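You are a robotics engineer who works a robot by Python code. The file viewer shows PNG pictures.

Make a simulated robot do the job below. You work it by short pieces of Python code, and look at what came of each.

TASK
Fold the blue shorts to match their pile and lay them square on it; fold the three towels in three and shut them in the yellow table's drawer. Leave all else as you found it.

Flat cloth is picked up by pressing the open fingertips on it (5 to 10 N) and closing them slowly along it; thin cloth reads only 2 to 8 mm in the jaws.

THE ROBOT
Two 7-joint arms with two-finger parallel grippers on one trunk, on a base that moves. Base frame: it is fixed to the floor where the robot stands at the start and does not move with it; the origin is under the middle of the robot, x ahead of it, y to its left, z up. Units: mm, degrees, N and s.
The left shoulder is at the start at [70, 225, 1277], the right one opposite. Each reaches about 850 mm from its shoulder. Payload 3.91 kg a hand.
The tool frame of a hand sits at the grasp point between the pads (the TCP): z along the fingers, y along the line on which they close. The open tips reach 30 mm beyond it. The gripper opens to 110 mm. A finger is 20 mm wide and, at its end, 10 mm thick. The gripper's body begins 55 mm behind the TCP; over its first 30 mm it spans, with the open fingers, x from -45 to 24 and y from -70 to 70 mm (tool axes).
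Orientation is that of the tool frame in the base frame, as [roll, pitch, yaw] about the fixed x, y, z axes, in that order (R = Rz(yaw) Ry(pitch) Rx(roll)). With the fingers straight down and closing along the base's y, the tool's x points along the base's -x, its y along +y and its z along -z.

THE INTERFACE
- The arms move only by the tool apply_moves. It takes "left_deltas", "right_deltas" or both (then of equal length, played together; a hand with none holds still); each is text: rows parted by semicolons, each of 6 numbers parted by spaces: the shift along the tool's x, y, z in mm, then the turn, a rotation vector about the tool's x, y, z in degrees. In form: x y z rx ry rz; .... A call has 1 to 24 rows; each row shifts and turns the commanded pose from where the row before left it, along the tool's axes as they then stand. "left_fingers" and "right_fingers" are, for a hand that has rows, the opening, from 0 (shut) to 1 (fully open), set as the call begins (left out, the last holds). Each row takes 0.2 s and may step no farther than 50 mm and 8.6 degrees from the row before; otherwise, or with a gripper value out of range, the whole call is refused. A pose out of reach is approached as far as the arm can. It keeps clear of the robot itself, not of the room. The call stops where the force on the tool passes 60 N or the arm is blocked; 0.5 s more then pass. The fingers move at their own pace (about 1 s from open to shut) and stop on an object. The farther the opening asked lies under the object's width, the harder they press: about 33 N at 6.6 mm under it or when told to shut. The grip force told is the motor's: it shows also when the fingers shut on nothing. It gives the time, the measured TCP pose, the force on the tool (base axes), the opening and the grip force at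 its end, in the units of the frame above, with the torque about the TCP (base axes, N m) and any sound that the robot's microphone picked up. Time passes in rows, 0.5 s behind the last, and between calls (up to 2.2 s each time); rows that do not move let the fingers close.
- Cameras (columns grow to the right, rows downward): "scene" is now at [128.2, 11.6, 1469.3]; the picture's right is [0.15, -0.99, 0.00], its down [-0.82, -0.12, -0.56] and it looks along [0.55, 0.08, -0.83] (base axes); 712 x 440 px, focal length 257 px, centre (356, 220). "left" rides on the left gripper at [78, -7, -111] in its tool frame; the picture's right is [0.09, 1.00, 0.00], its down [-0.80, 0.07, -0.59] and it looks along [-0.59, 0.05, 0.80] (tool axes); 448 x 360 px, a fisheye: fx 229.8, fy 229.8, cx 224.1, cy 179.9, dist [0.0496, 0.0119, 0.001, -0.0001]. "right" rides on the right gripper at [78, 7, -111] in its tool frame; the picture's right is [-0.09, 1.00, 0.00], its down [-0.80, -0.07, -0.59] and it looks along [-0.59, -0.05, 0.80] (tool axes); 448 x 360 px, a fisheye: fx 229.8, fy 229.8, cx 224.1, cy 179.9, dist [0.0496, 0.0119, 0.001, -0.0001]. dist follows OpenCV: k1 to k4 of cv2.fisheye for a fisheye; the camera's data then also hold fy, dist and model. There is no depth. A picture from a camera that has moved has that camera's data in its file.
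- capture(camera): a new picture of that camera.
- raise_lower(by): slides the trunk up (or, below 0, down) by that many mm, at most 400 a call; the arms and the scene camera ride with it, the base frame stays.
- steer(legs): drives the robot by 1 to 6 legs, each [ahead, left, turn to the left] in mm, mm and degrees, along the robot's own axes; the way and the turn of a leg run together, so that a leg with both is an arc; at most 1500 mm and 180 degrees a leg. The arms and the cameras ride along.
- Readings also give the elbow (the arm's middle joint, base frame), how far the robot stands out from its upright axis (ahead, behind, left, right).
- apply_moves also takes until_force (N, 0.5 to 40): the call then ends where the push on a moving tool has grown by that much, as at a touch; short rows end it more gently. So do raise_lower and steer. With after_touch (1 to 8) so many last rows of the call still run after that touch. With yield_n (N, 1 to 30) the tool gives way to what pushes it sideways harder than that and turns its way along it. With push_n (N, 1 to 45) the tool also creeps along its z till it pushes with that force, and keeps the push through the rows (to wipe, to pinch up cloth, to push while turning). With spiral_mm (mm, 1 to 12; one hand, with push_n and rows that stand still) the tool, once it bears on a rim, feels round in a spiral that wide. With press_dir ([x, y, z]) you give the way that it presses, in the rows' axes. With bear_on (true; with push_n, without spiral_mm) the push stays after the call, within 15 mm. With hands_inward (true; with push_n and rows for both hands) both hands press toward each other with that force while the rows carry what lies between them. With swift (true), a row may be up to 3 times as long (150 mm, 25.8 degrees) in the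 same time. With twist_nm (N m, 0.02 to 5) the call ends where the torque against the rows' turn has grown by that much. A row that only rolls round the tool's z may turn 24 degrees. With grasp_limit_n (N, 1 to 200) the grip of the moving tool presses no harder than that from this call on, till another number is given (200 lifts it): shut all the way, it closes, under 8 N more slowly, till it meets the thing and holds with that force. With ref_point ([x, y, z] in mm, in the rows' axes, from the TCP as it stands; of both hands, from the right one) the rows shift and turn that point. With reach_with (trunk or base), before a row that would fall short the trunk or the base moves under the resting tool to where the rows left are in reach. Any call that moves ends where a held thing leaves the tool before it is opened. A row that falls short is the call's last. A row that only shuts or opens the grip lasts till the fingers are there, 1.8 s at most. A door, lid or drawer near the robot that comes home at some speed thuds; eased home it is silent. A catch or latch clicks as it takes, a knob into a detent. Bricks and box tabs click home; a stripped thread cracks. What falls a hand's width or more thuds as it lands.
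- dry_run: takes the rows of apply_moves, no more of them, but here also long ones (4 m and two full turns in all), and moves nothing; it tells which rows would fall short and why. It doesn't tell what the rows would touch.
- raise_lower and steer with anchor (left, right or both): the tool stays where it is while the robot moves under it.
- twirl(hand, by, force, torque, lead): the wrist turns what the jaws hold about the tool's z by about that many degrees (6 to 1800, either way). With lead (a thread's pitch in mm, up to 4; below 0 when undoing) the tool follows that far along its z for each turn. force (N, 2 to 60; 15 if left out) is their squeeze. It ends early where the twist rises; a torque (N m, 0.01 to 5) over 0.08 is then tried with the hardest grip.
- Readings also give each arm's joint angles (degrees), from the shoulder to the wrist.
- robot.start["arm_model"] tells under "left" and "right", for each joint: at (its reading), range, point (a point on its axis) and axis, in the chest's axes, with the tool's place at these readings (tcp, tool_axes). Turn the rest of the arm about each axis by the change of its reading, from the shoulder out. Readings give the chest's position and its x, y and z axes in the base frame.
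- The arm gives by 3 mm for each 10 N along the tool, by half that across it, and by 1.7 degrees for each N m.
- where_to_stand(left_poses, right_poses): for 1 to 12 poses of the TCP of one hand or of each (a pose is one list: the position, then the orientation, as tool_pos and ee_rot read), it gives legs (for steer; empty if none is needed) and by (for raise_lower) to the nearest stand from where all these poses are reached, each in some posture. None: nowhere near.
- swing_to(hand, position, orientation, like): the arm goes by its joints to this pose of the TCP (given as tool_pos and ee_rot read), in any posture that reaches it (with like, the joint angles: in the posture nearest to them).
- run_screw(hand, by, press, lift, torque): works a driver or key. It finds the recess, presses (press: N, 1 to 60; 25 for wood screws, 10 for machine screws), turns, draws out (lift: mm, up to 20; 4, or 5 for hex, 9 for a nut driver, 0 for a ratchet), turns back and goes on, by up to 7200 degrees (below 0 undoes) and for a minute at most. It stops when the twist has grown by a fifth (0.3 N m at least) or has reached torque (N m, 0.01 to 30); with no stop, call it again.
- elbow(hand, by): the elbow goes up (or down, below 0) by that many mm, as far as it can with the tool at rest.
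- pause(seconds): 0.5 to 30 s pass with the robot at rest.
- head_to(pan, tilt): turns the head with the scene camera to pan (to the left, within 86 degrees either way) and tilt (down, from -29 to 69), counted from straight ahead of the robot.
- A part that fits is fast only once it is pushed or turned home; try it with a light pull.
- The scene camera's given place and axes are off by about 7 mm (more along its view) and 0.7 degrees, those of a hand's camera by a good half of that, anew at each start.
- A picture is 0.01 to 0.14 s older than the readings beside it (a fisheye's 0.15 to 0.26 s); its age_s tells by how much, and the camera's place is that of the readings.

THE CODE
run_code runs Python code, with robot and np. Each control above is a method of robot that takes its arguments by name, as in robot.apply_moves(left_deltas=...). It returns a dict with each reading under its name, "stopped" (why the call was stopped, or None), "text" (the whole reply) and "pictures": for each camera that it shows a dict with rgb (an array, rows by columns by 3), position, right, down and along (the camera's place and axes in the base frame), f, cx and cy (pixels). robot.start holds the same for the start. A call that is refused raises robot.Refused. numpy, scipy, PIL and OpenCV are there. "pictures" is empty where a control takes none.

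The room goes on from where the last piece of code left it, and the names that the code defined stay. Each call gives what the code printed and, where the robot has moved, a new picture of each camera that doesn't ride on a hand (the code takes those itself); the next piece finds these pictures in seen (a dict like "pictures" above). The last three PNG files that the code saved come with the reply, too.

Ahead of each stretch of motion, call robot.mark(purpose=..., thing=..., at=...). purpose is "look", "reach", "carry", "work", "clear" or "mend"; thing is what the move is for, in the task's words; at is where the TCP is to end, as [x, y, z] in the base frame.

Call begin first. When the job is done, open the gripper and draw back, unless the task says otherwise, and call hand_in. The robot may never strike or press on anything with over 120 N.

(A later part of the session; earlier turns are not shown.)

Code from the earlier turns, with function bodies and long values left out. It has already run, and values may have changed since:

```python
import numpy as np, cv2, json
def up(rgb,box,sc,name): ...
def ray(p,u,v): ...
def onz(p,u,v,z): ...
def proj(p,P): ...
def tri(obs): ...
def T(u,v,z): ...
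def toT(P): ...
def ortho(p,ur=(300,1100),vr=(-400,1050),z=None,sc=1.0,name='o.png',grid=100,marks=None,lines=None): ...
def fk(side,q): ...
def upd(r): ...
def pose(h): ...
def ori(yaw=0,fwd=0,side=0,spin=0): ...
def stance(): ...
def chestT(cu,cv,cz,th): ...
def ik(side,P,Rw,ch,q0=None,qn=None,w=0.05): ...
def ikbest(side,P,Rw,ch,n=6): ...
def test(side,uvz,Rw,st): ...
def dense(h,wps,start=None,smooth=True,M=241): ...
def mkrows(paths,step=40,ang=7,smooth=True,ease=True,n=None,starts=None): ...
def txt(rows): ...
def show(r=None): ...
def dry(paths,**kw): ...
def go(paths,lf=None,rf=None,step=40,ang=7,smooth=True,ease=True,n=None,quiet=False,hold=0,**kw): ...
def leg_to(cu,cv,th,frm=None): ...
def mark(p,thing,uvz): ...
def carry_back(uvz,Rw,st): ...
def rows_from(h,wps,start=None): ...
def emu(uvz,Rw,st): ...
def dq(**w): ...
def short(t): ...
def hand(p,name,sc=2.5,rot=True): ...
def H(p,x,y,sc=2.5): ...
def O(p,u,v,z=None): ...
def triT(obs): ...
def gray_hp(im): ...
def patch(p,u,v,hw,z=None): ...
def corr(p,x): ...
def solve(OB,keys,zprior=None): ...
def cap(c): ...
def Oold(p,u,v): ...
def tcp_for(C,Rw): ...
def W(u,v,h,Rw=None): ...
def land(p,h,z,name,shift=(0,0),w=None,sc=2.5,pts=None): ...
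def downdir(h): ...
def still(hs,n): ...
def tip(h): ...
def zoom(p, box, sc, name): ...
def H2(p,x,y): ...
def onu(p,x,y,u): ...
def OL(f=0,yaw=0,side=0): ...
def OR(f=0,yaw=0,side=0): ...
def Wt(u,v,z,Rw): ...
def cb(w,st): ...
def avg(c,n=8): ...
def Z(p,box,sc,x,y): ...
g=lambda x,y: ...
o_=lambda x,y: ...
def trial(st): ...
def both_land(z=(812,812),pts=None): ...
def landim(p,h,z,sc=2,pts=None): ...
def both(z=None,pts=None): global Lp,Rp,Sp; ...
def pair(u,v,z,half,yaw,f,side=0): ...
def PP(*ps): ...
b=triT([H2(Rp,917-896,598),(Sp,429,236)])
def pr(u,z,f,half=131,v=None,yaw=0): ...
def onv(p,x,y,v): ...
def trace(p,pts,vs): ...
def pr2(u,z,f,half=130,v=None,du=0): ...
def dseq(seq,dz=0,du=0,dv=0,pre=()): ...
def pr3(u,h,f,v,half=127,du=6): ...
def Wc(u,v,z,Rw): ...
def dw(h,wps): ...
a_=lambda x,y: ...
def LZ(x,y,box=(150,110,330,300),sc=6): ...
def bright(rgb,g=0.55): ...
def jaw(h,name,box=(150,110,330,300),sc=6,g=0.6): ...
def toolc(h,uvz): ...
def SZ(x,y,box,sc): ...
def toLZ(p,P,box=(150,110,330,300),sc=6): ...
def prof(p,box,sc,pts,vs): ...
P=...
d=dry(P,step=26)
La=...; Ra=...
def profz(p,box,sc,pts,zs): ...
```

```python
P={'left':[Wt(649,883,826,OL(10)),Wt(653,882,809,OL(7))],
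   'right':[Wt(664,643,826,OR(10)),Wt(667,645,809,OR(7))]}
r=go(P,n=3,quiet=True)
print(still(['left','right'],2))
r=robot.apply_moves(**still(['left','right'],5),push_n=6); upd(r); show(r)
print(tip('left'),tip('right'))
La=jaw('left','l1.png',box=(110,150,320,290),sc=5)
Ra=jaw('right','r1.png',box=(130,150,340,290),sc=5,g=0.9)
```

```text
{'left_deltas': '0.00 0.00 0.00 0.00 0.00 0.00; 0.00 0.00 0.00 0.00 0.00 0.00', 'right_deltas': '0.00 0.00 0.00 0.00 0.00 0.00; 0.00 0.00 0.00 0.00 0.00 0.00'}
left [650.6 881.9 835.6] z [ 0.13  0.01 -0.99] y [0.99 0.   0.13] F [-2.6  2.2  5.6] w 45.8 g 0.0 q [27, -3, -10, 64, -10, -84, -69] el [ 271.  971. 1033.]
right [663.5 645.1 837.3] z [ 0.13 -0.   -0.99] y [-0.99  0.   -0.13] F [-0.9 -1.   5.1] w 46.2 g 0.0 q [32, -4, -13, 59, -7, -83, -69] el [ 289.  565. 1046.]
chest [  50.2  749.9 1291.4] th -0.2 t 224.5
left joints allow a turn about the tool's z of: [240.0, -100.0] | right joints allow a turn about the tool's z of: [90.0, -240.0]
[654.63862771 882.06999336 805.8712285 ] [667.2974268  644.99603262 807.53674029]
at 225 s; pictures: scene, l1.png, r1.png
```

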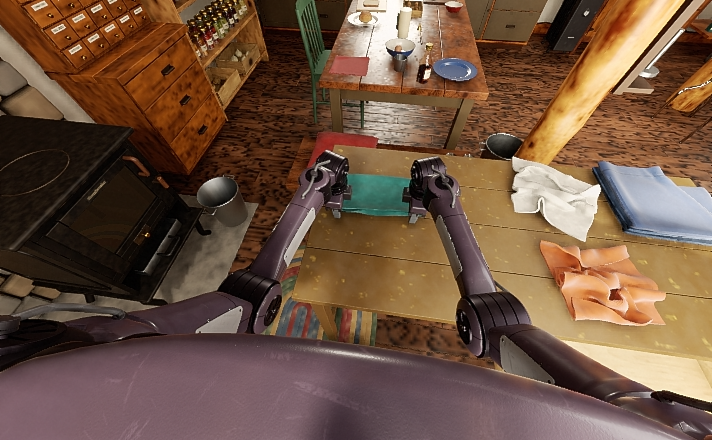

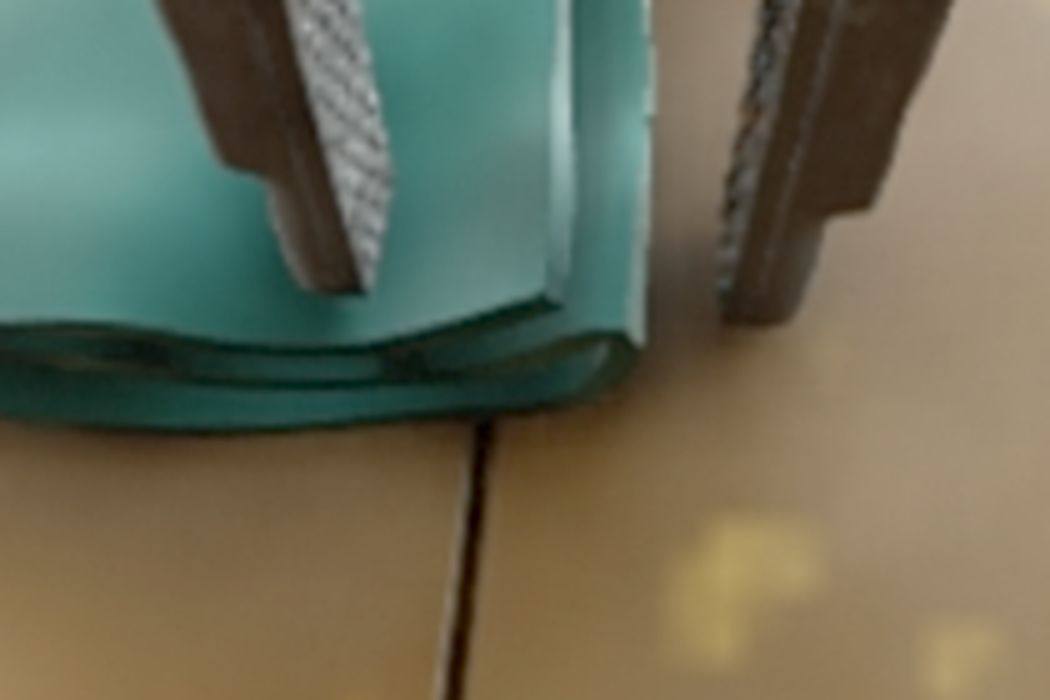

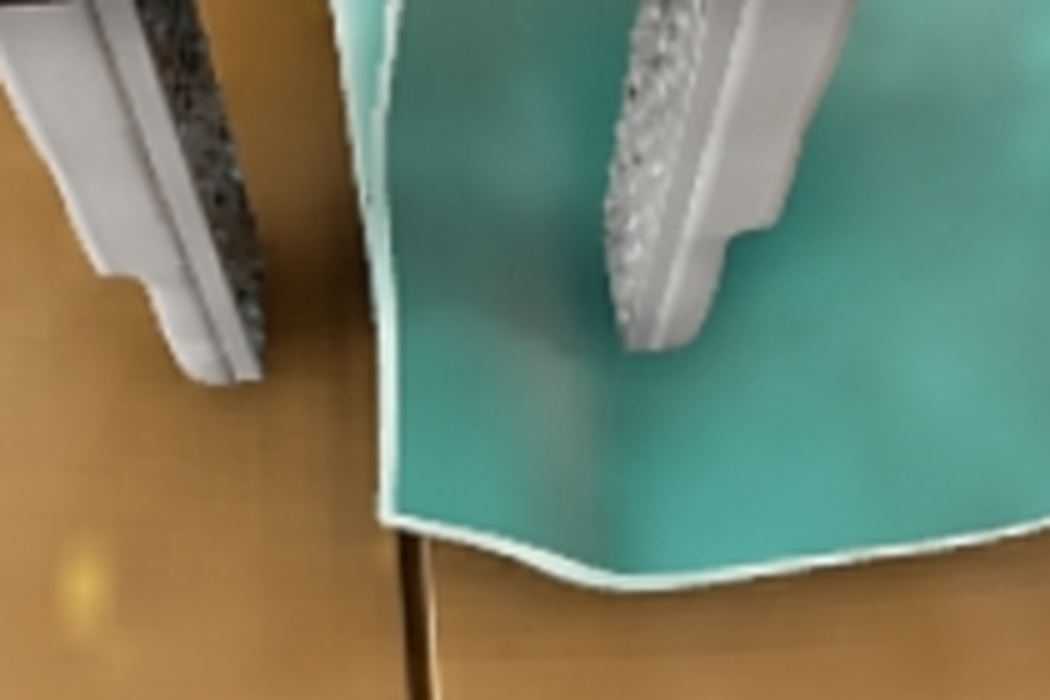

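```python
r=robot.apply_moves(**still(['left','right'],3),left_fingers=0,right_fingers=0,push_n=6,grasp_limit_n=30); upd(r); show(r)
print(tip('left'),tip('right'))
La=jaw('left','l1.png',box=(110,120,320,290),sc=5)
Ra=jaw('right','r1.png',box=(130,120,340,290),sc=5,g=0.9)
```

```text
left [651.7 881.1 837.6] z [ 0.13  0.   -0.99] y [0.99 0.   0.13] F [ 0.7 -1.1  6.5] w 6.9 g 26.3 q [27, -3, -10, 65, -10, -84, -69] el [ 272.  970. 1033.]
right [664.5 645.1 840.7] z [ 0.13 -0.   -0.99] y [-0.99  0.   -0.13] F [ 0.5 -0.9  6.4] w 6.7 g 32.9 q [32, -4, -13, 59, -7, -84, -69] el [ 289.  565. 1046.]
chest [  50.8  749.6 1291.4] th -0.2 t 226.3
left joints allow a turn about the tool's z of: [240.0, -110.0] | right joints allow a turn about the tool's z of: [90.0, -240.0]
[655.74823757 881.20441167 807.87068513] [668.30208529 645.02017947 810.93660429]
at 227 s; pictures: scene, l1.png, r1.png
```

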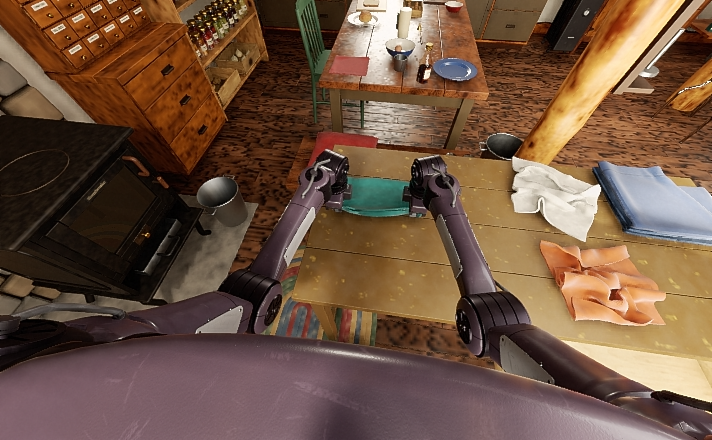

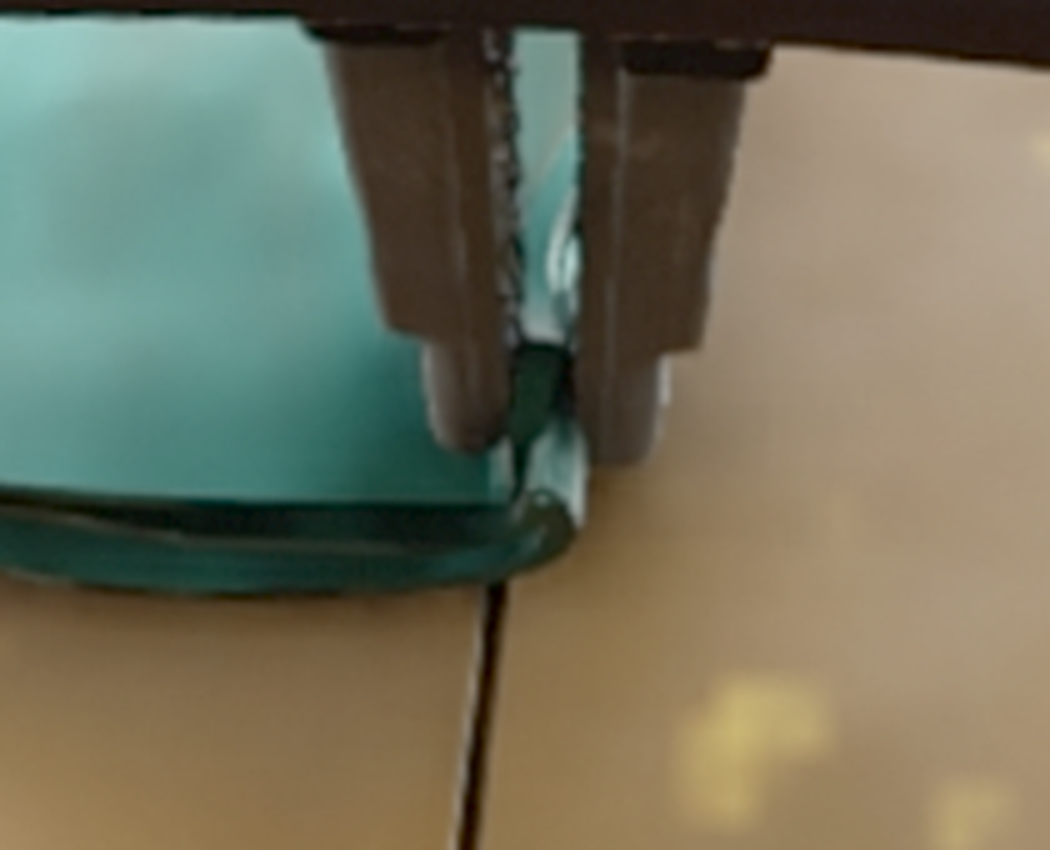

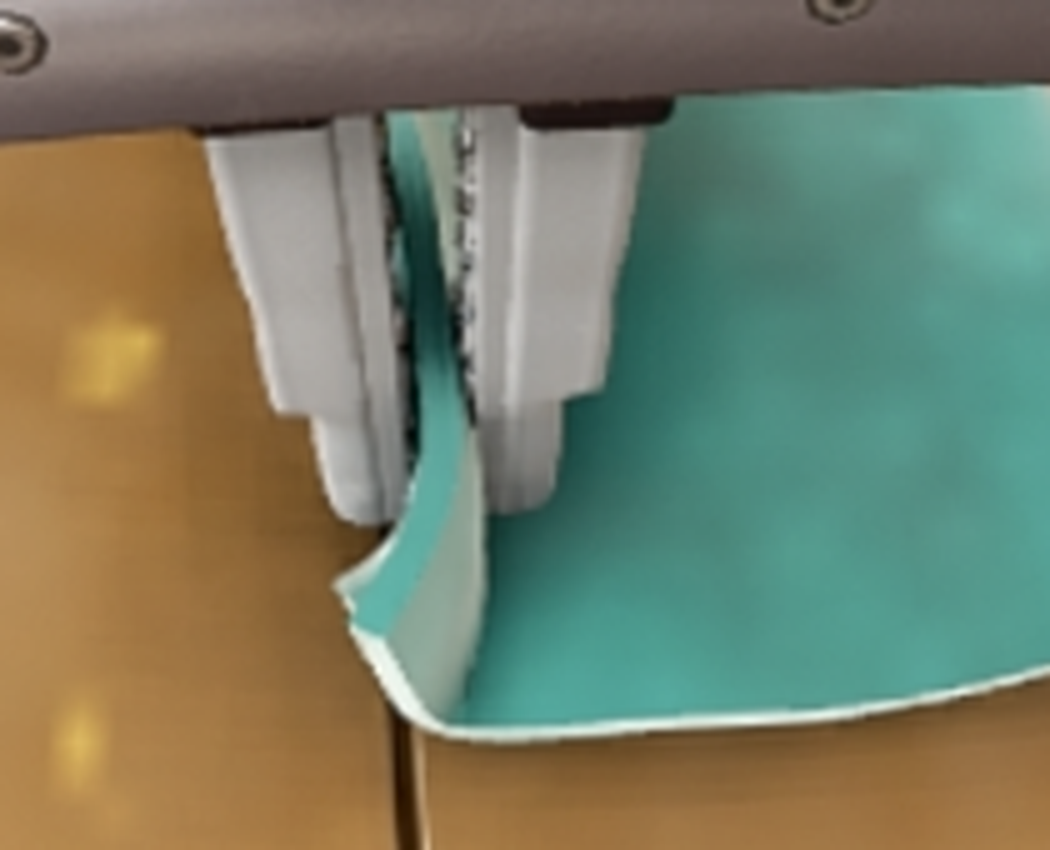

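```python
mark('carry','green towel',(235,72,660))
P={'left':[Wt(657,881,835,OL(10)),Wt(655,881,868,OL(16))],
   'right':[Wt(665,645,836,OR(10)),Wt(658,645,868,OR(16))]}
r=go(P,n=3)
La=jaw('left','l1.png',box=(90,140,340,320),sc=4)
Ra=jaw('right','r1.png',box=(110,140,360,320),sc=4,g=0.9)
Sa=avg('scene',4); up(Sa['rgb'],(300,140,460,250),6,'s.png')
```

```text
left [646.1 882.  893.7] z [ 0.27 -0.   -0.96] y [0.96 0.   0.27] F [ 2.  -0.3 -1. ] w 6.4 g 25.1 q [22, -1, -11, 81, -11, -87, -68] el [ 246.  978. 1019.]
right [649.2 644.7 893.9] z [ 0.27 -0.   -0.96] y [-0.96 -0.   -0.27] F [-0.3 -0.4 -0.9] w 6.2 g 32.8 q [24, -1, -16, 79, -8, -87, -66] el [ 254.  551. 1024.]
chest [  52.6  749.9 1291.4] th -0.2 t 228.0
left joints allow a turn about the tool's z of: [240.0, -140.0] | right joints allow a turn about the tool's z of: [130.0, -240.0]
at 228 s; pictures: scene, l1.png, r1.png, s.png
```

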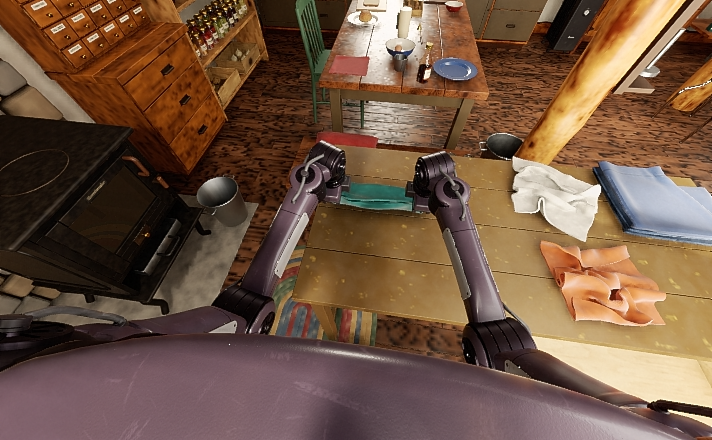

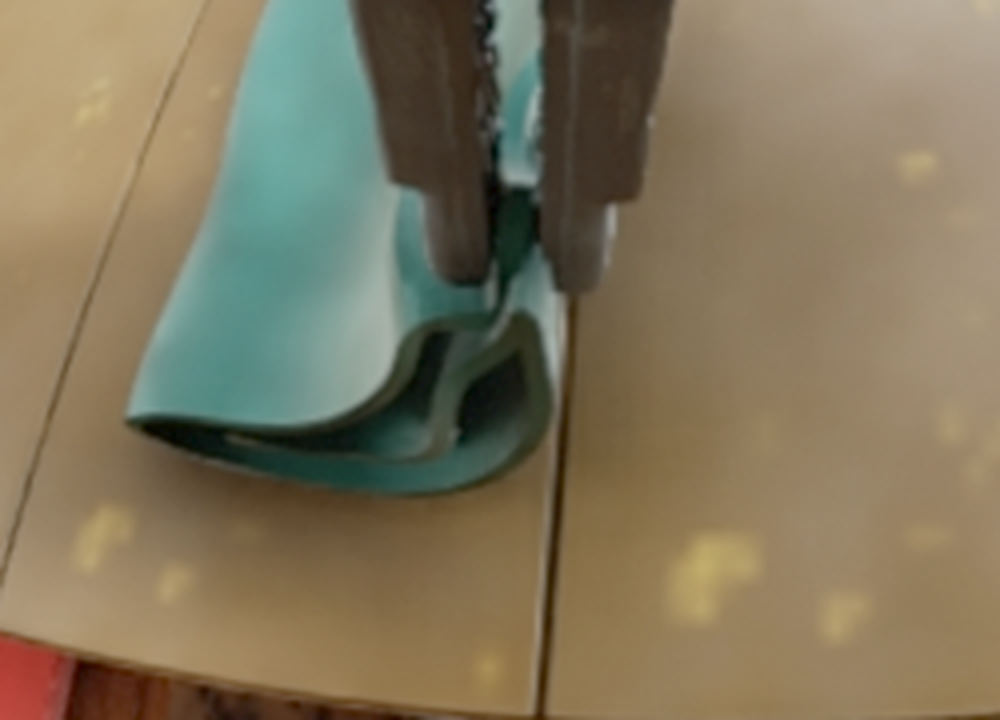

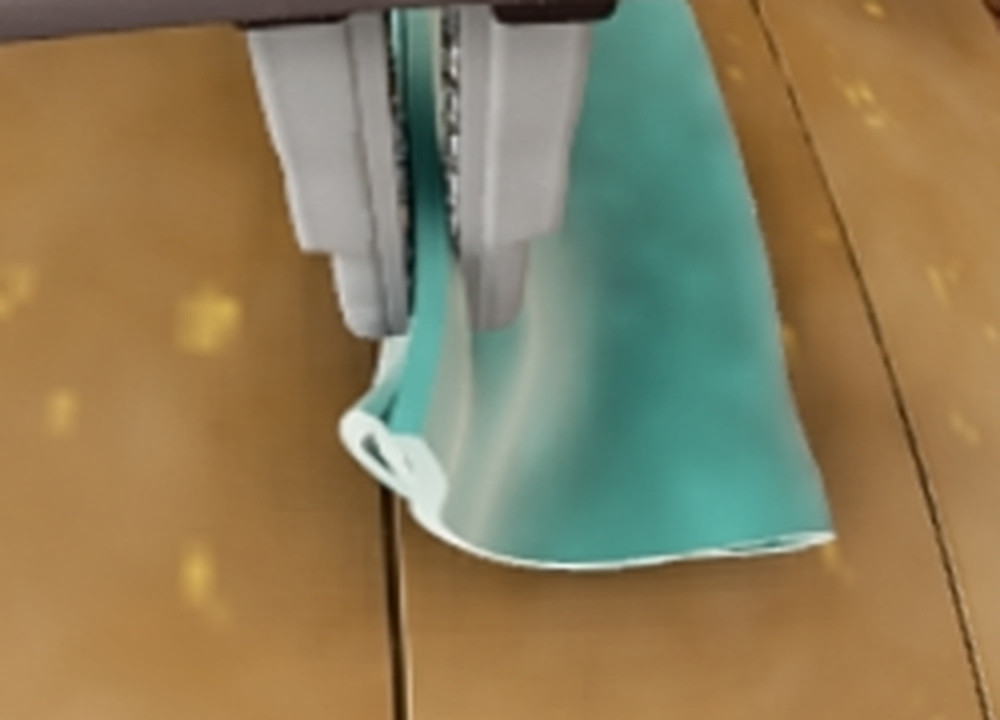

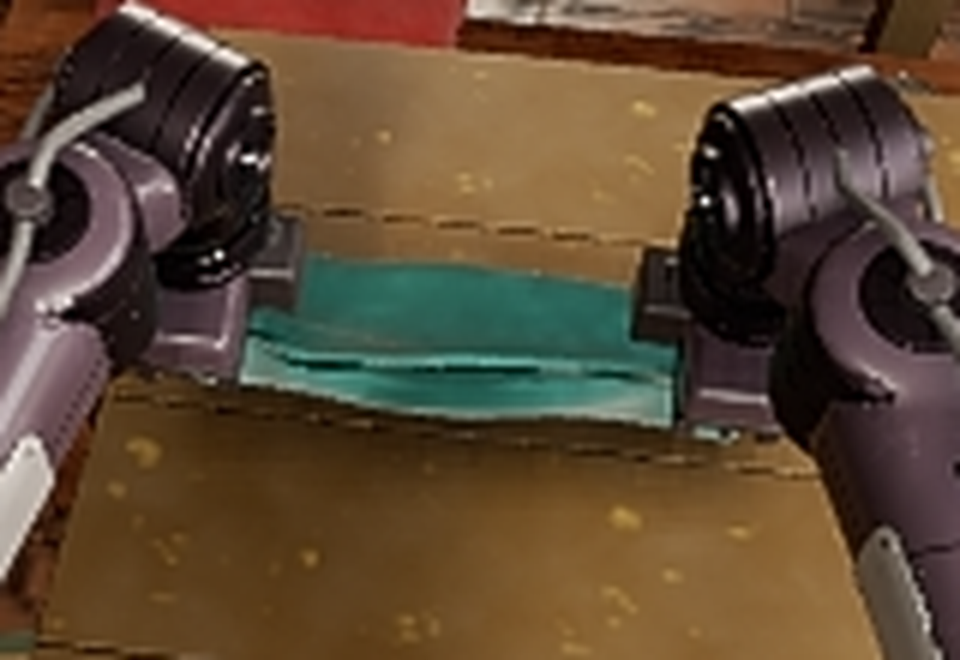

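```python
def prh(u,z,f,v,half):
    return (Wt(u,v+half,z,OL(f)),Wt(u,v-half,z,OR(f)))
def PH(*ps): return {'left':[p[0] for p in ps],'right':[p[1] for p in ps]}
P=PH(prh(645,930,25,761,119),prh(600,995,36,756,119),prh(495,1028,45,750,119))
d=dry(P)
if 'every row' in d['text']:
    r=go(P,step=32)
    La=jaw('left','l1.png',box=(90,140,340,340),sc=4)
    Ra=jaw('right','r1.png',box=(110,140,360,340),sc=4,g=0.9)
    Sa=avg('scene',4); up(Sa['rgb'],(280,140,480,300),5,'s.png')
```

```text
dry 8 every row is in reach
left [ 473.1  867.7 1047.6] z [ 0.71  0.   -0.7 ] y [ 0.7  -0.    0.71] F [0.2 0.8 0.2] w 6.2 g 25.2 q [7, 40, -38, 140, -5, -87, -32] el [ 162. 1171. 1055.]
right [ 473.6  632.2 1048. ] z [ 0.71  0.   -0.71] y [-0.71  0.   -0.71] F [ 0.5  0.1 -1.5] w 6.2 g 33.2 q [6, 38, -37, 140, -4, -88, -35] el [ 155.  364. 1049.]
chest [  49.8  750.  1291.2] th -0.2 t 230.8
left joints allow a turn about the tool's z of: [170.0, -230.0] | right joints allow a turn about the tool's z of: [250.0, -170.0]
at 232 s; pictures: scene, l1.png, r1.png, s.png
```

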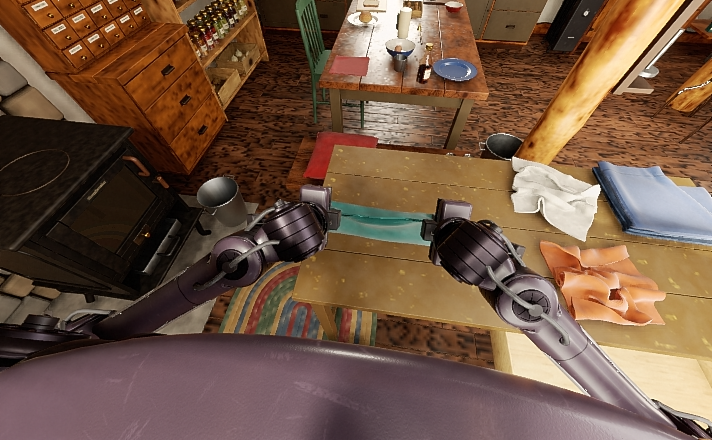

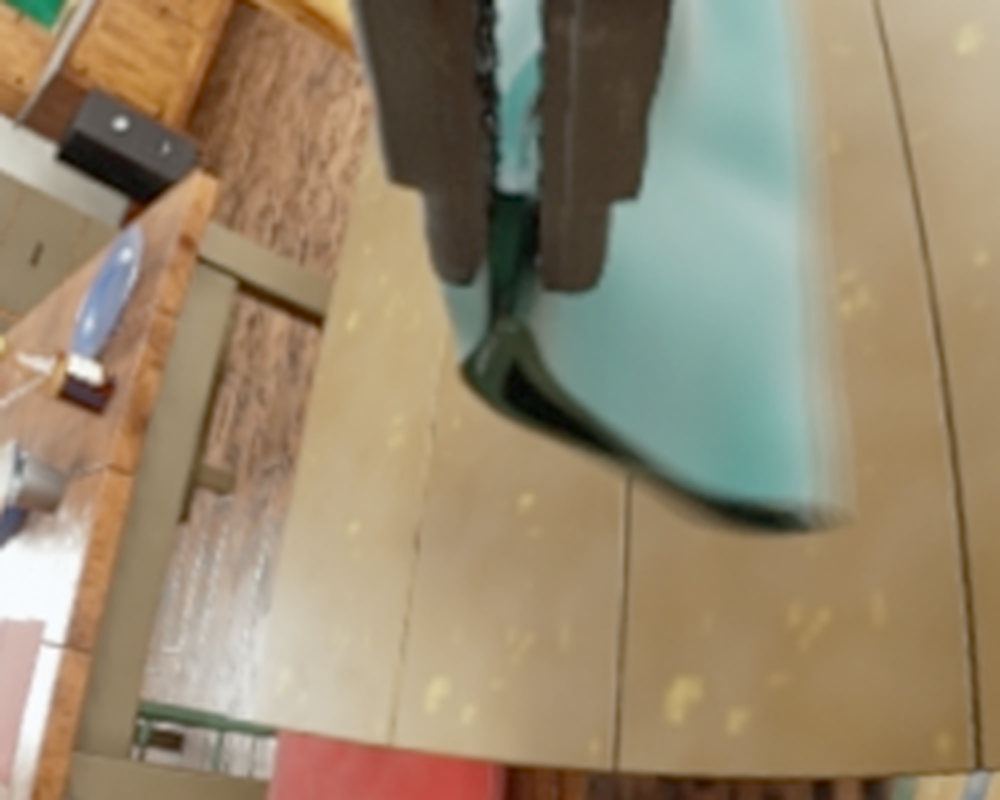

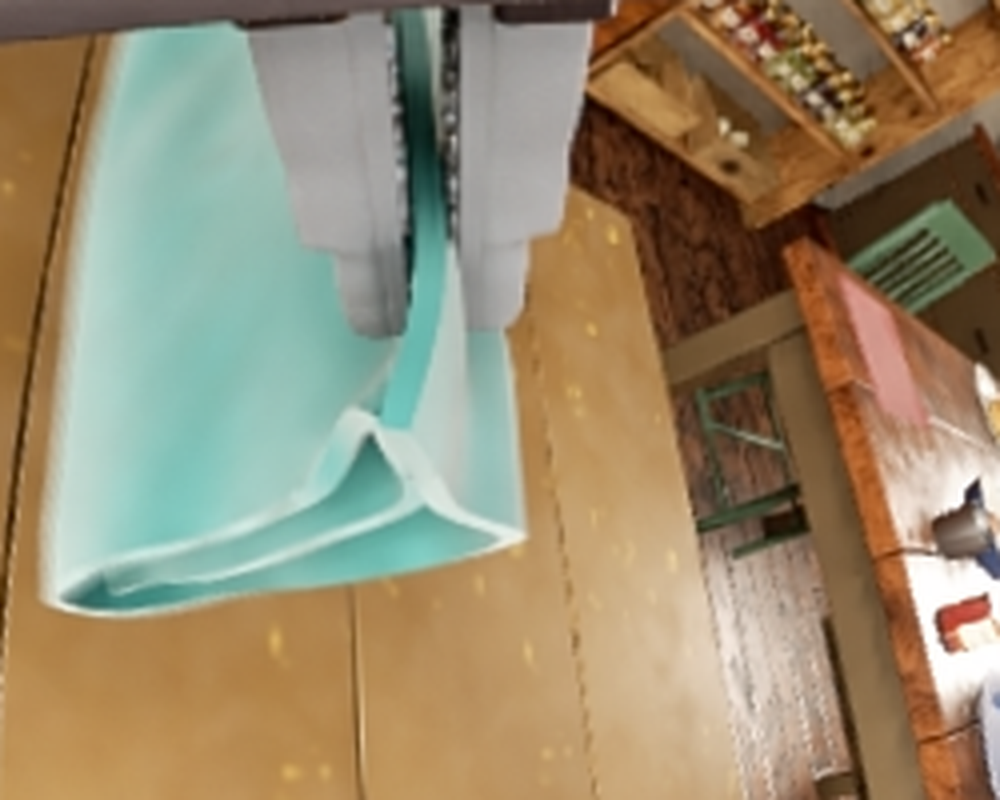

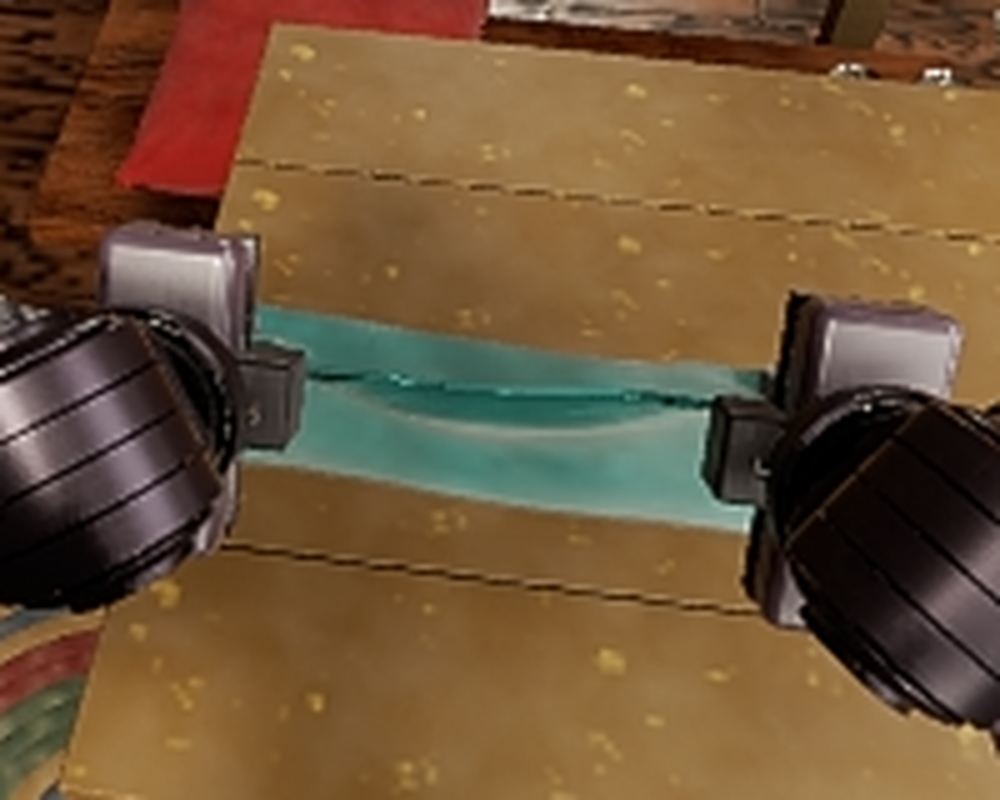

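```python
lg=leg_to(-132,62,0); print(lg)
r=robot.steer(legs=[list(map(float,lg))] if np.ndim(lg)==1 else lg); upd(r); show(r)
print(tip('left'),tip('right'))
both()
```

```text
[-180.5, -688.3, 0.22]
left [ 293.5  186.  1047.7] z [ 0.71  0.   -0.71] y [0.71 0.   0.71] F [ 0.9 -0.1 -0.9] w 6.2 g 25.0 q [10, 38, -41, 140, -6, -90, -30] el [  -6.  481. 1053.]
right [ 294.2  -51.  1046.6] z [ 0.71  0.   -0.71] y [-0.71 -0.01 -0.71] F [-0.6 -0.1 -2.7] w 6.2 g 32.6 q [2, 38, -33, 141, -3, -86, -38] el [ -39. -323. 1048.]
chest [-129.7   79.1 1289.8] th -0.0 t 238.3
[ 314.700152    186.08326977 1026.52388513] [ 315.47215568  -50.94010761 1025.42388513]
at 238 s; pictures: scene, h.png
```

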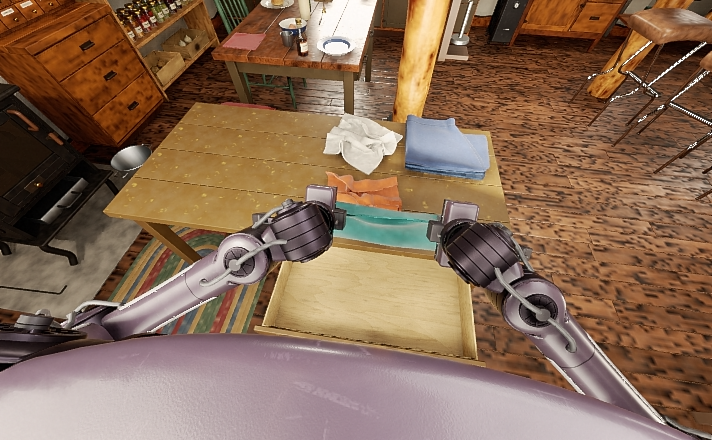

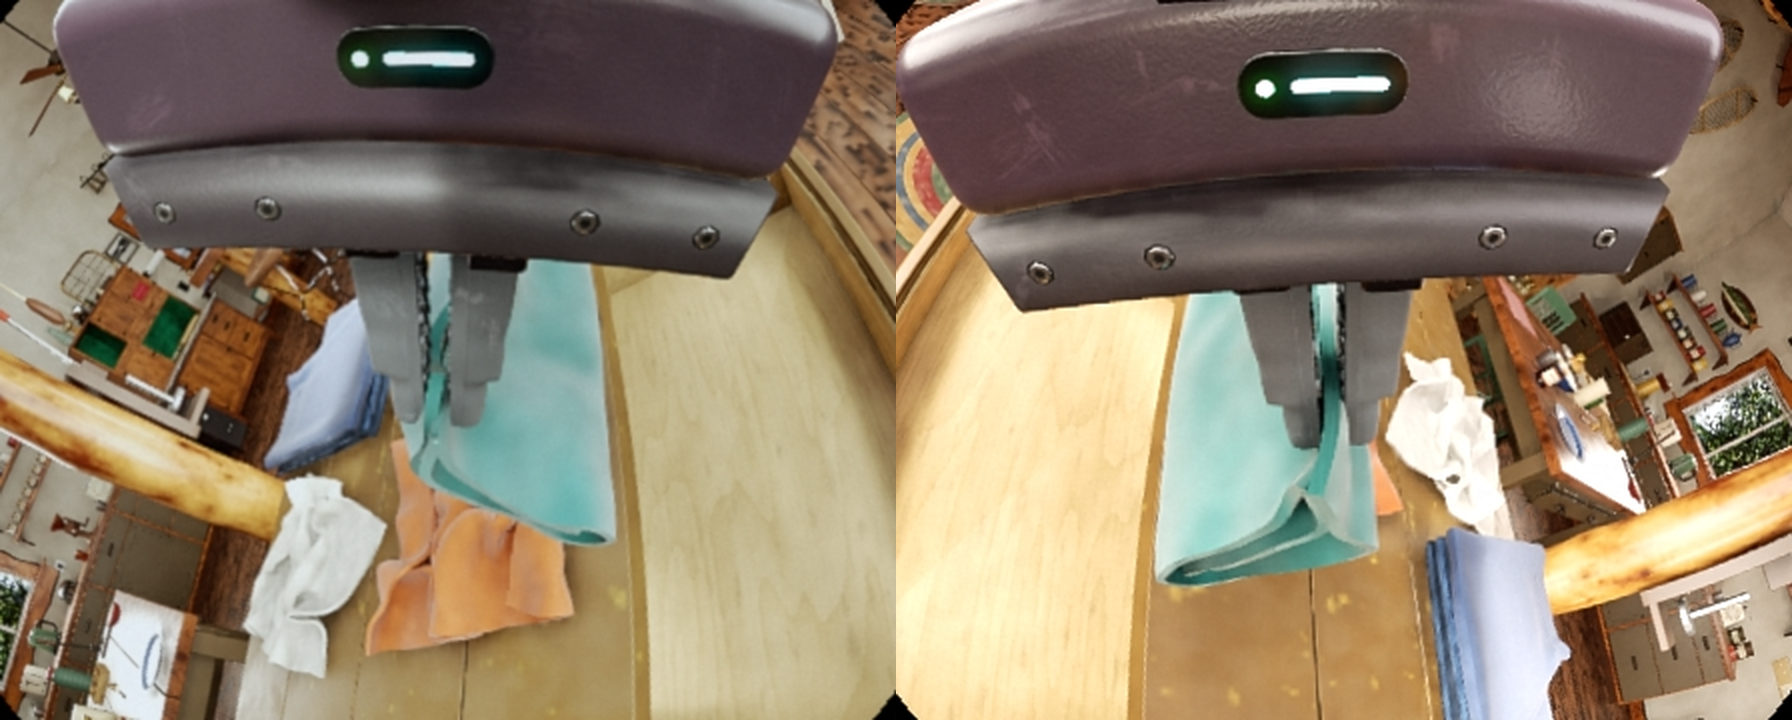

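```python
def hp(p,x,y): return H2(p,x,y)
for name,(x,y) in dict(bottom=(612,541),mid=(520,518),top=(425,470)).items():
    print('L',name,[np.round(onv(Lp,*H2(Lp,x,y)[1:],vv)) if False else None for vv in (205,)])
print(H2(Lp,612,541)[1:] if len(H2(Lp,612,541))==3 else H2(Lp,612,541))
Sa=avg('scene',8)
up(Sa['rgb'],(230,200,510,390),5,'s.png')
```

```text
L bottom [None]
L mid [None]
L top [None]
(142.0, 89.5)
at 239 s; pictures: s.png
```

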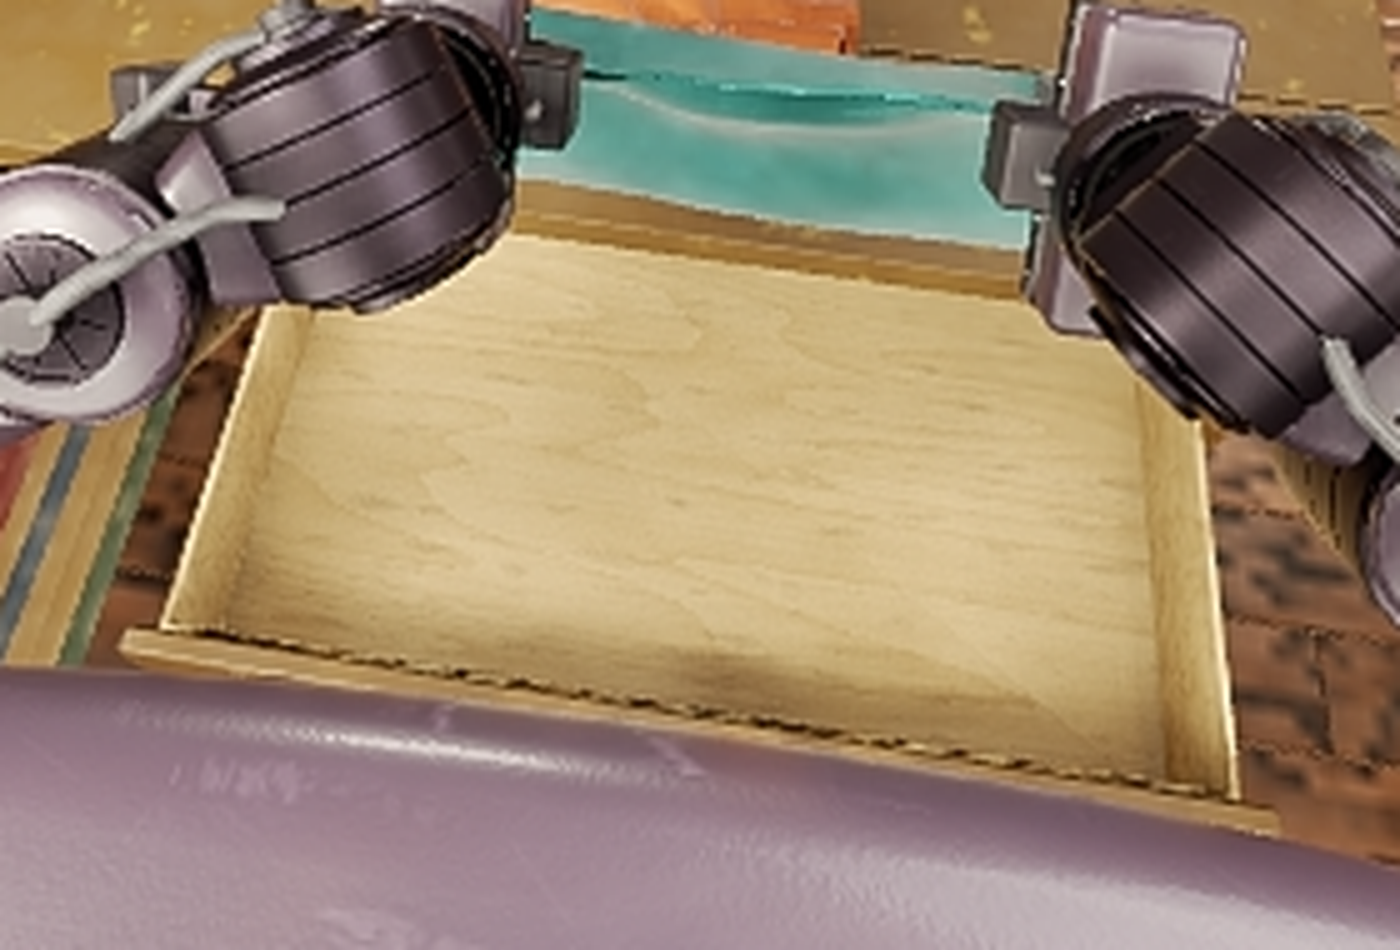

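```python
for name,(x,y) in dict(bottom=(612,541),mid=(520,518),top=(425,470)).items():
    print('L',name,[np.round(onv(Lp,*H2(Lp,x,y),vv)) for vv in (203,209,215)])
for name,(x,y) in dict(bottom=(1160,577),mid=(1260,565),bulge=(1377,548),nose=(1297,487)).items():
    print('R',name,[np.round(onv(Rp,*H2(Rp,x-896,y),vv)) for vv in (-78,-85,-92)])
b=(230,200,510,390)
for name,(x,y) in dict(rimL0=(165,625),rimL1=(262,310),rimR0=(1238,797),rimR1=(1200,430)).items():
    print(name,np.round(toT(np.array(onz(Sa,*SZ(x,y,b,5),727)))))
for name,(x,y) in dict(fpL=(128,630),fpR=(1278,817)).items():
    print(name,np.round(toT(np.array(onz(Sa,*SZ(x,y,b,5),737)))))
for name,(x,y),vv in [('flL0',(222,612),361),('flL1',(310,320),361),('flR0',(1167,770),-213),('flR1',(1140,400),-213)]:
    print(name,np.round(onv(Sa,*SZ(x,y,b,5),vv)))
for name,(x,y) in dict(edge=(760,243),edge2=(1000,275)).items():
    print(name,np.round(toT(np.array(onz(Sa,*SZ(x,y,b,5),806)))))
```

```text
Traceback (most recent call last):
  File "code114", line 2, in <module>
    print('L',name,[np.round(onv(Lp,*H2(Lp,x,y),vv)) for vv in (203,209,215)])
                             ~~~^^^^^^^^^^^^^^^^^^^
TypeError: onv() takes 4 positional arguments but 5 were given
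at 239 s; pictures: none, as the robot has not moved
```

```python
for name,(x,y) in dict(bottom=(612,541),mid=(520,518),top=(425,470)).items():
    print('L',name,[np.round(onv(*H2(Lp,x,y),vv)) for vv in (203,209,215)])
for name,(x,y) in dict(bottom=(1160,577),mid=(1260,565),bulge=(1377,548),nose=(1297,487)).items():
    print('R',name,[np.round(onv(*H2(Rp,x-896,y),vv)) for vv in (-78,-85,-92)])
b=(230,200,510,390)
for name,(x,y) in dict(rimL0=(165,625),rimL1=(262,310),rimR0=(1238,797),rimR1=(1200,430)).items():
    print(name,np.round(toT(np.array(onz(Sa,*SZ(x,y,b,5),727)))))
for name,(x,y) in dict(fpL=(128,630),fpR=(1278,817)).items():
    print(name,np.round(toT(np.array(onz(Sa,*SZ(x,y,b,5),737)))))
for name,(x,y),vv in [('flL0',(222,612),361),('flL1',(310,320),361),('flR0',(1167,770),-213),('flR1',(1140,400),-213)]:
    print(name,np.round(onv(Sa,*SZ(x,y,b,5),vv)))
for name,(x,y) in dict(edge=(760,243),edge2=(1000,275)).items():
    print(name,np.round(toT(np.array(onz(Sa,*SZ(x,y,b,5),806)))))
```

```text
L bottom [array([324., 203., 884.]), array([313., 209., 905.]), array([303., 215., 927.])]
L mid [array([338., 203., 951.]), array([326., 209., 967.]), array([314., 215., 983.])]
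L top [array([ 331.,  203., 1018.]), array([ 320.,  209., 1028.]), array([ 309.,  215., 1037.])]
R bottom [array([320., -78., 872.]), array([304., -85., 908.]), array([288., -92., 944.])]
R mid [array([344., -78., 937.]), array([324., -85., 963.]), array([305., -92., 990.])]
R bulge [array([369., -78., 990.]), array([ 346.,  -85., 1009.]), array([ 323.,  -92., 1028.])]
R nose [array([ 290.,  -78., 1028.]), array([ 278.,  -85., 1042.]), array([ 267.,  -92., 1055.])]
rimL0 [108. 363. 727.]
rimL1 [299. 368. 727.]
rimR0 [ 109. -218.  727.]
rimR1 [ 308. -218.  727.]
fpL [101. 379. 737.]
fpR [ 101. -233.  737.]
flL0 [133. 361. 644.]
flL1 [329. 361. 648.]
flR0 [ 130. -213.  642.]
flR1 [ 358. -213.  644.]
edge [352.  62. 806.]
edge2 [352. -79. 806.]
at 239 s; pictures: none, as the robot has not moved
```

```python
VD=76
P1=PH(prh(302,965,45,VD-4,119),prh(298,870,45,VD,119),prh(306,818,45,VD,119),prh(326,797,45,VD,119))
P2=PH(prh(320,783,43,VD,119),prh(287,767,36,VD,119),prh(251,735,24,VD,119),prh(219,695,11,VD,119),prh(192,663,2,VD,119))
d=dry({k:P1[k]+P2[k] for k in P1})
```

```text
dry 14 every row is in reach
at 239 s; pictures: scene
```

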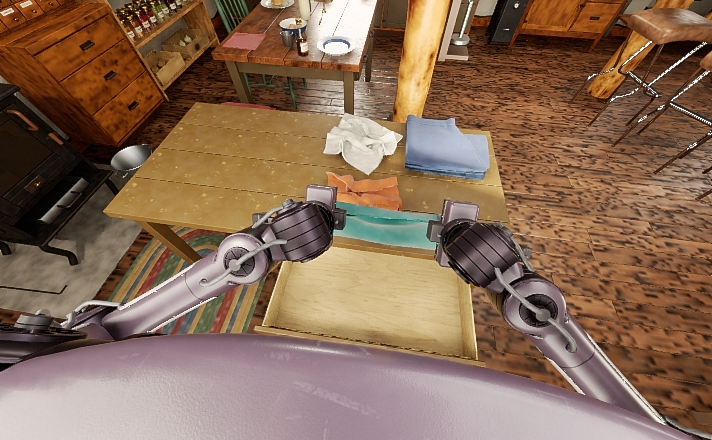

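```python
r=go(P1,step=32)
both()
```

```text
left [305.3 194.7 819.1] z [ 0.71  0.   -0.71] y [0.71 0.   0.71] F [ 0.3 -0.3 -1.8] w 6.2 g 25.1 q [64, 39, -126, 108, 11, -66, 17] el [ 152.  479. 1173.]
right [304.7 -43.4 818.4] z [ 0.71  0.   -0.71] y [-0.71 -0.   -0.71] F [-0.2  0.5 -1.9] w 6.2 g 33.2 q [59, 42, -121, 108, 17, -64, 7] el [ 133. -334. 1161.]
chest [-128.2   79.5 1289.6] th -0.0 t 241.6
left joints allow a turn about the tool's z of: [250.0, -270.0] | right joints allow a turn about the tool's z of: [270.0, -240.0]
at 242 s; pictures: scene, h.png
```

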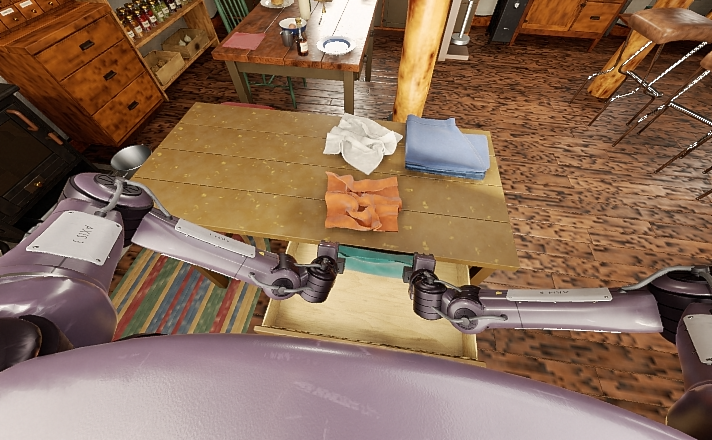

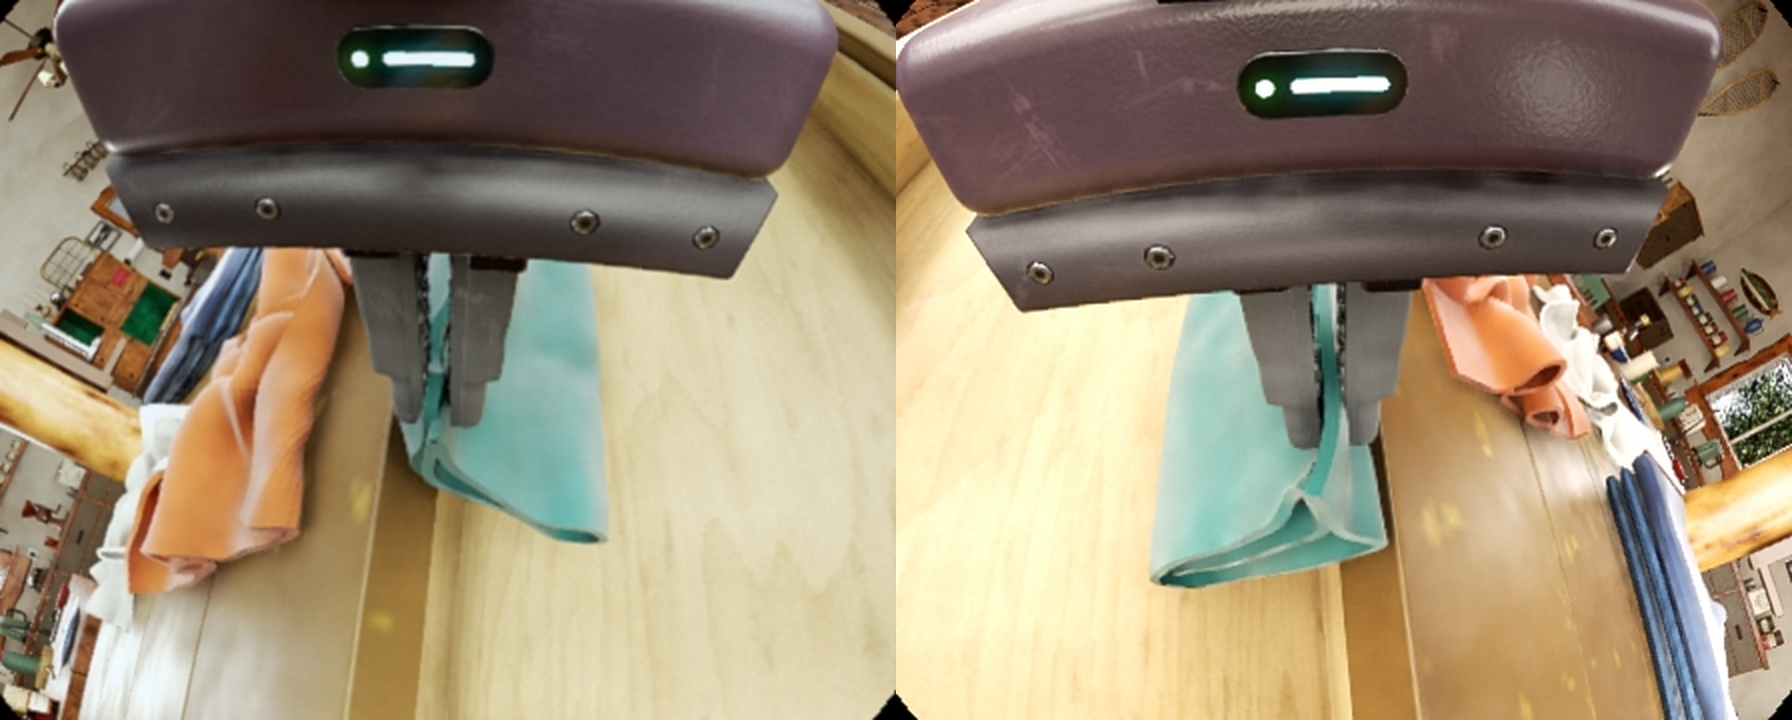

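```python
LpO,RpO=avg('left',5),avg('right',5); SpO=avg('scene',8)
r=go(P2,step=24)
print(tip('left'),tip('right'))
both()
up(Sp['rgb'],(230,200,510,390),4,'s.png')
```

```text
left [189.7 194.7 693.7] z [ 0.03 -0.   -1.  ] y [1.   0.   0.03] F [ 0.9 -0.9 -0.2] w 6.2 g 24.3 q [37, 34, -88, 88, -52, -42, 38] el [  93.  454. 1081.]
right [190.6 -43.2 693.7] z [ 0.04 -0.   -1.  ] y [-1.    0.   -0.04] F [-0.1  0.3 -0.3] w 5.8 g 32.4 q [32, 35, -82, 89, -52, -44, 34] el [  75. -302. 1074.]
chest [-128.8   79.6 1289.6] th -0.0 t 246.2
left joints allow a turn about the tool's z of: [250.0, -280.0] | right joints allow a turn about the tool's z of: [280.0, -250.0]
[190.68142101 194.62281188 663.71667619] [191.78736429 -43.23181426 663.72211251]
at 246 s; pictures: scene, h.png, s.png
```

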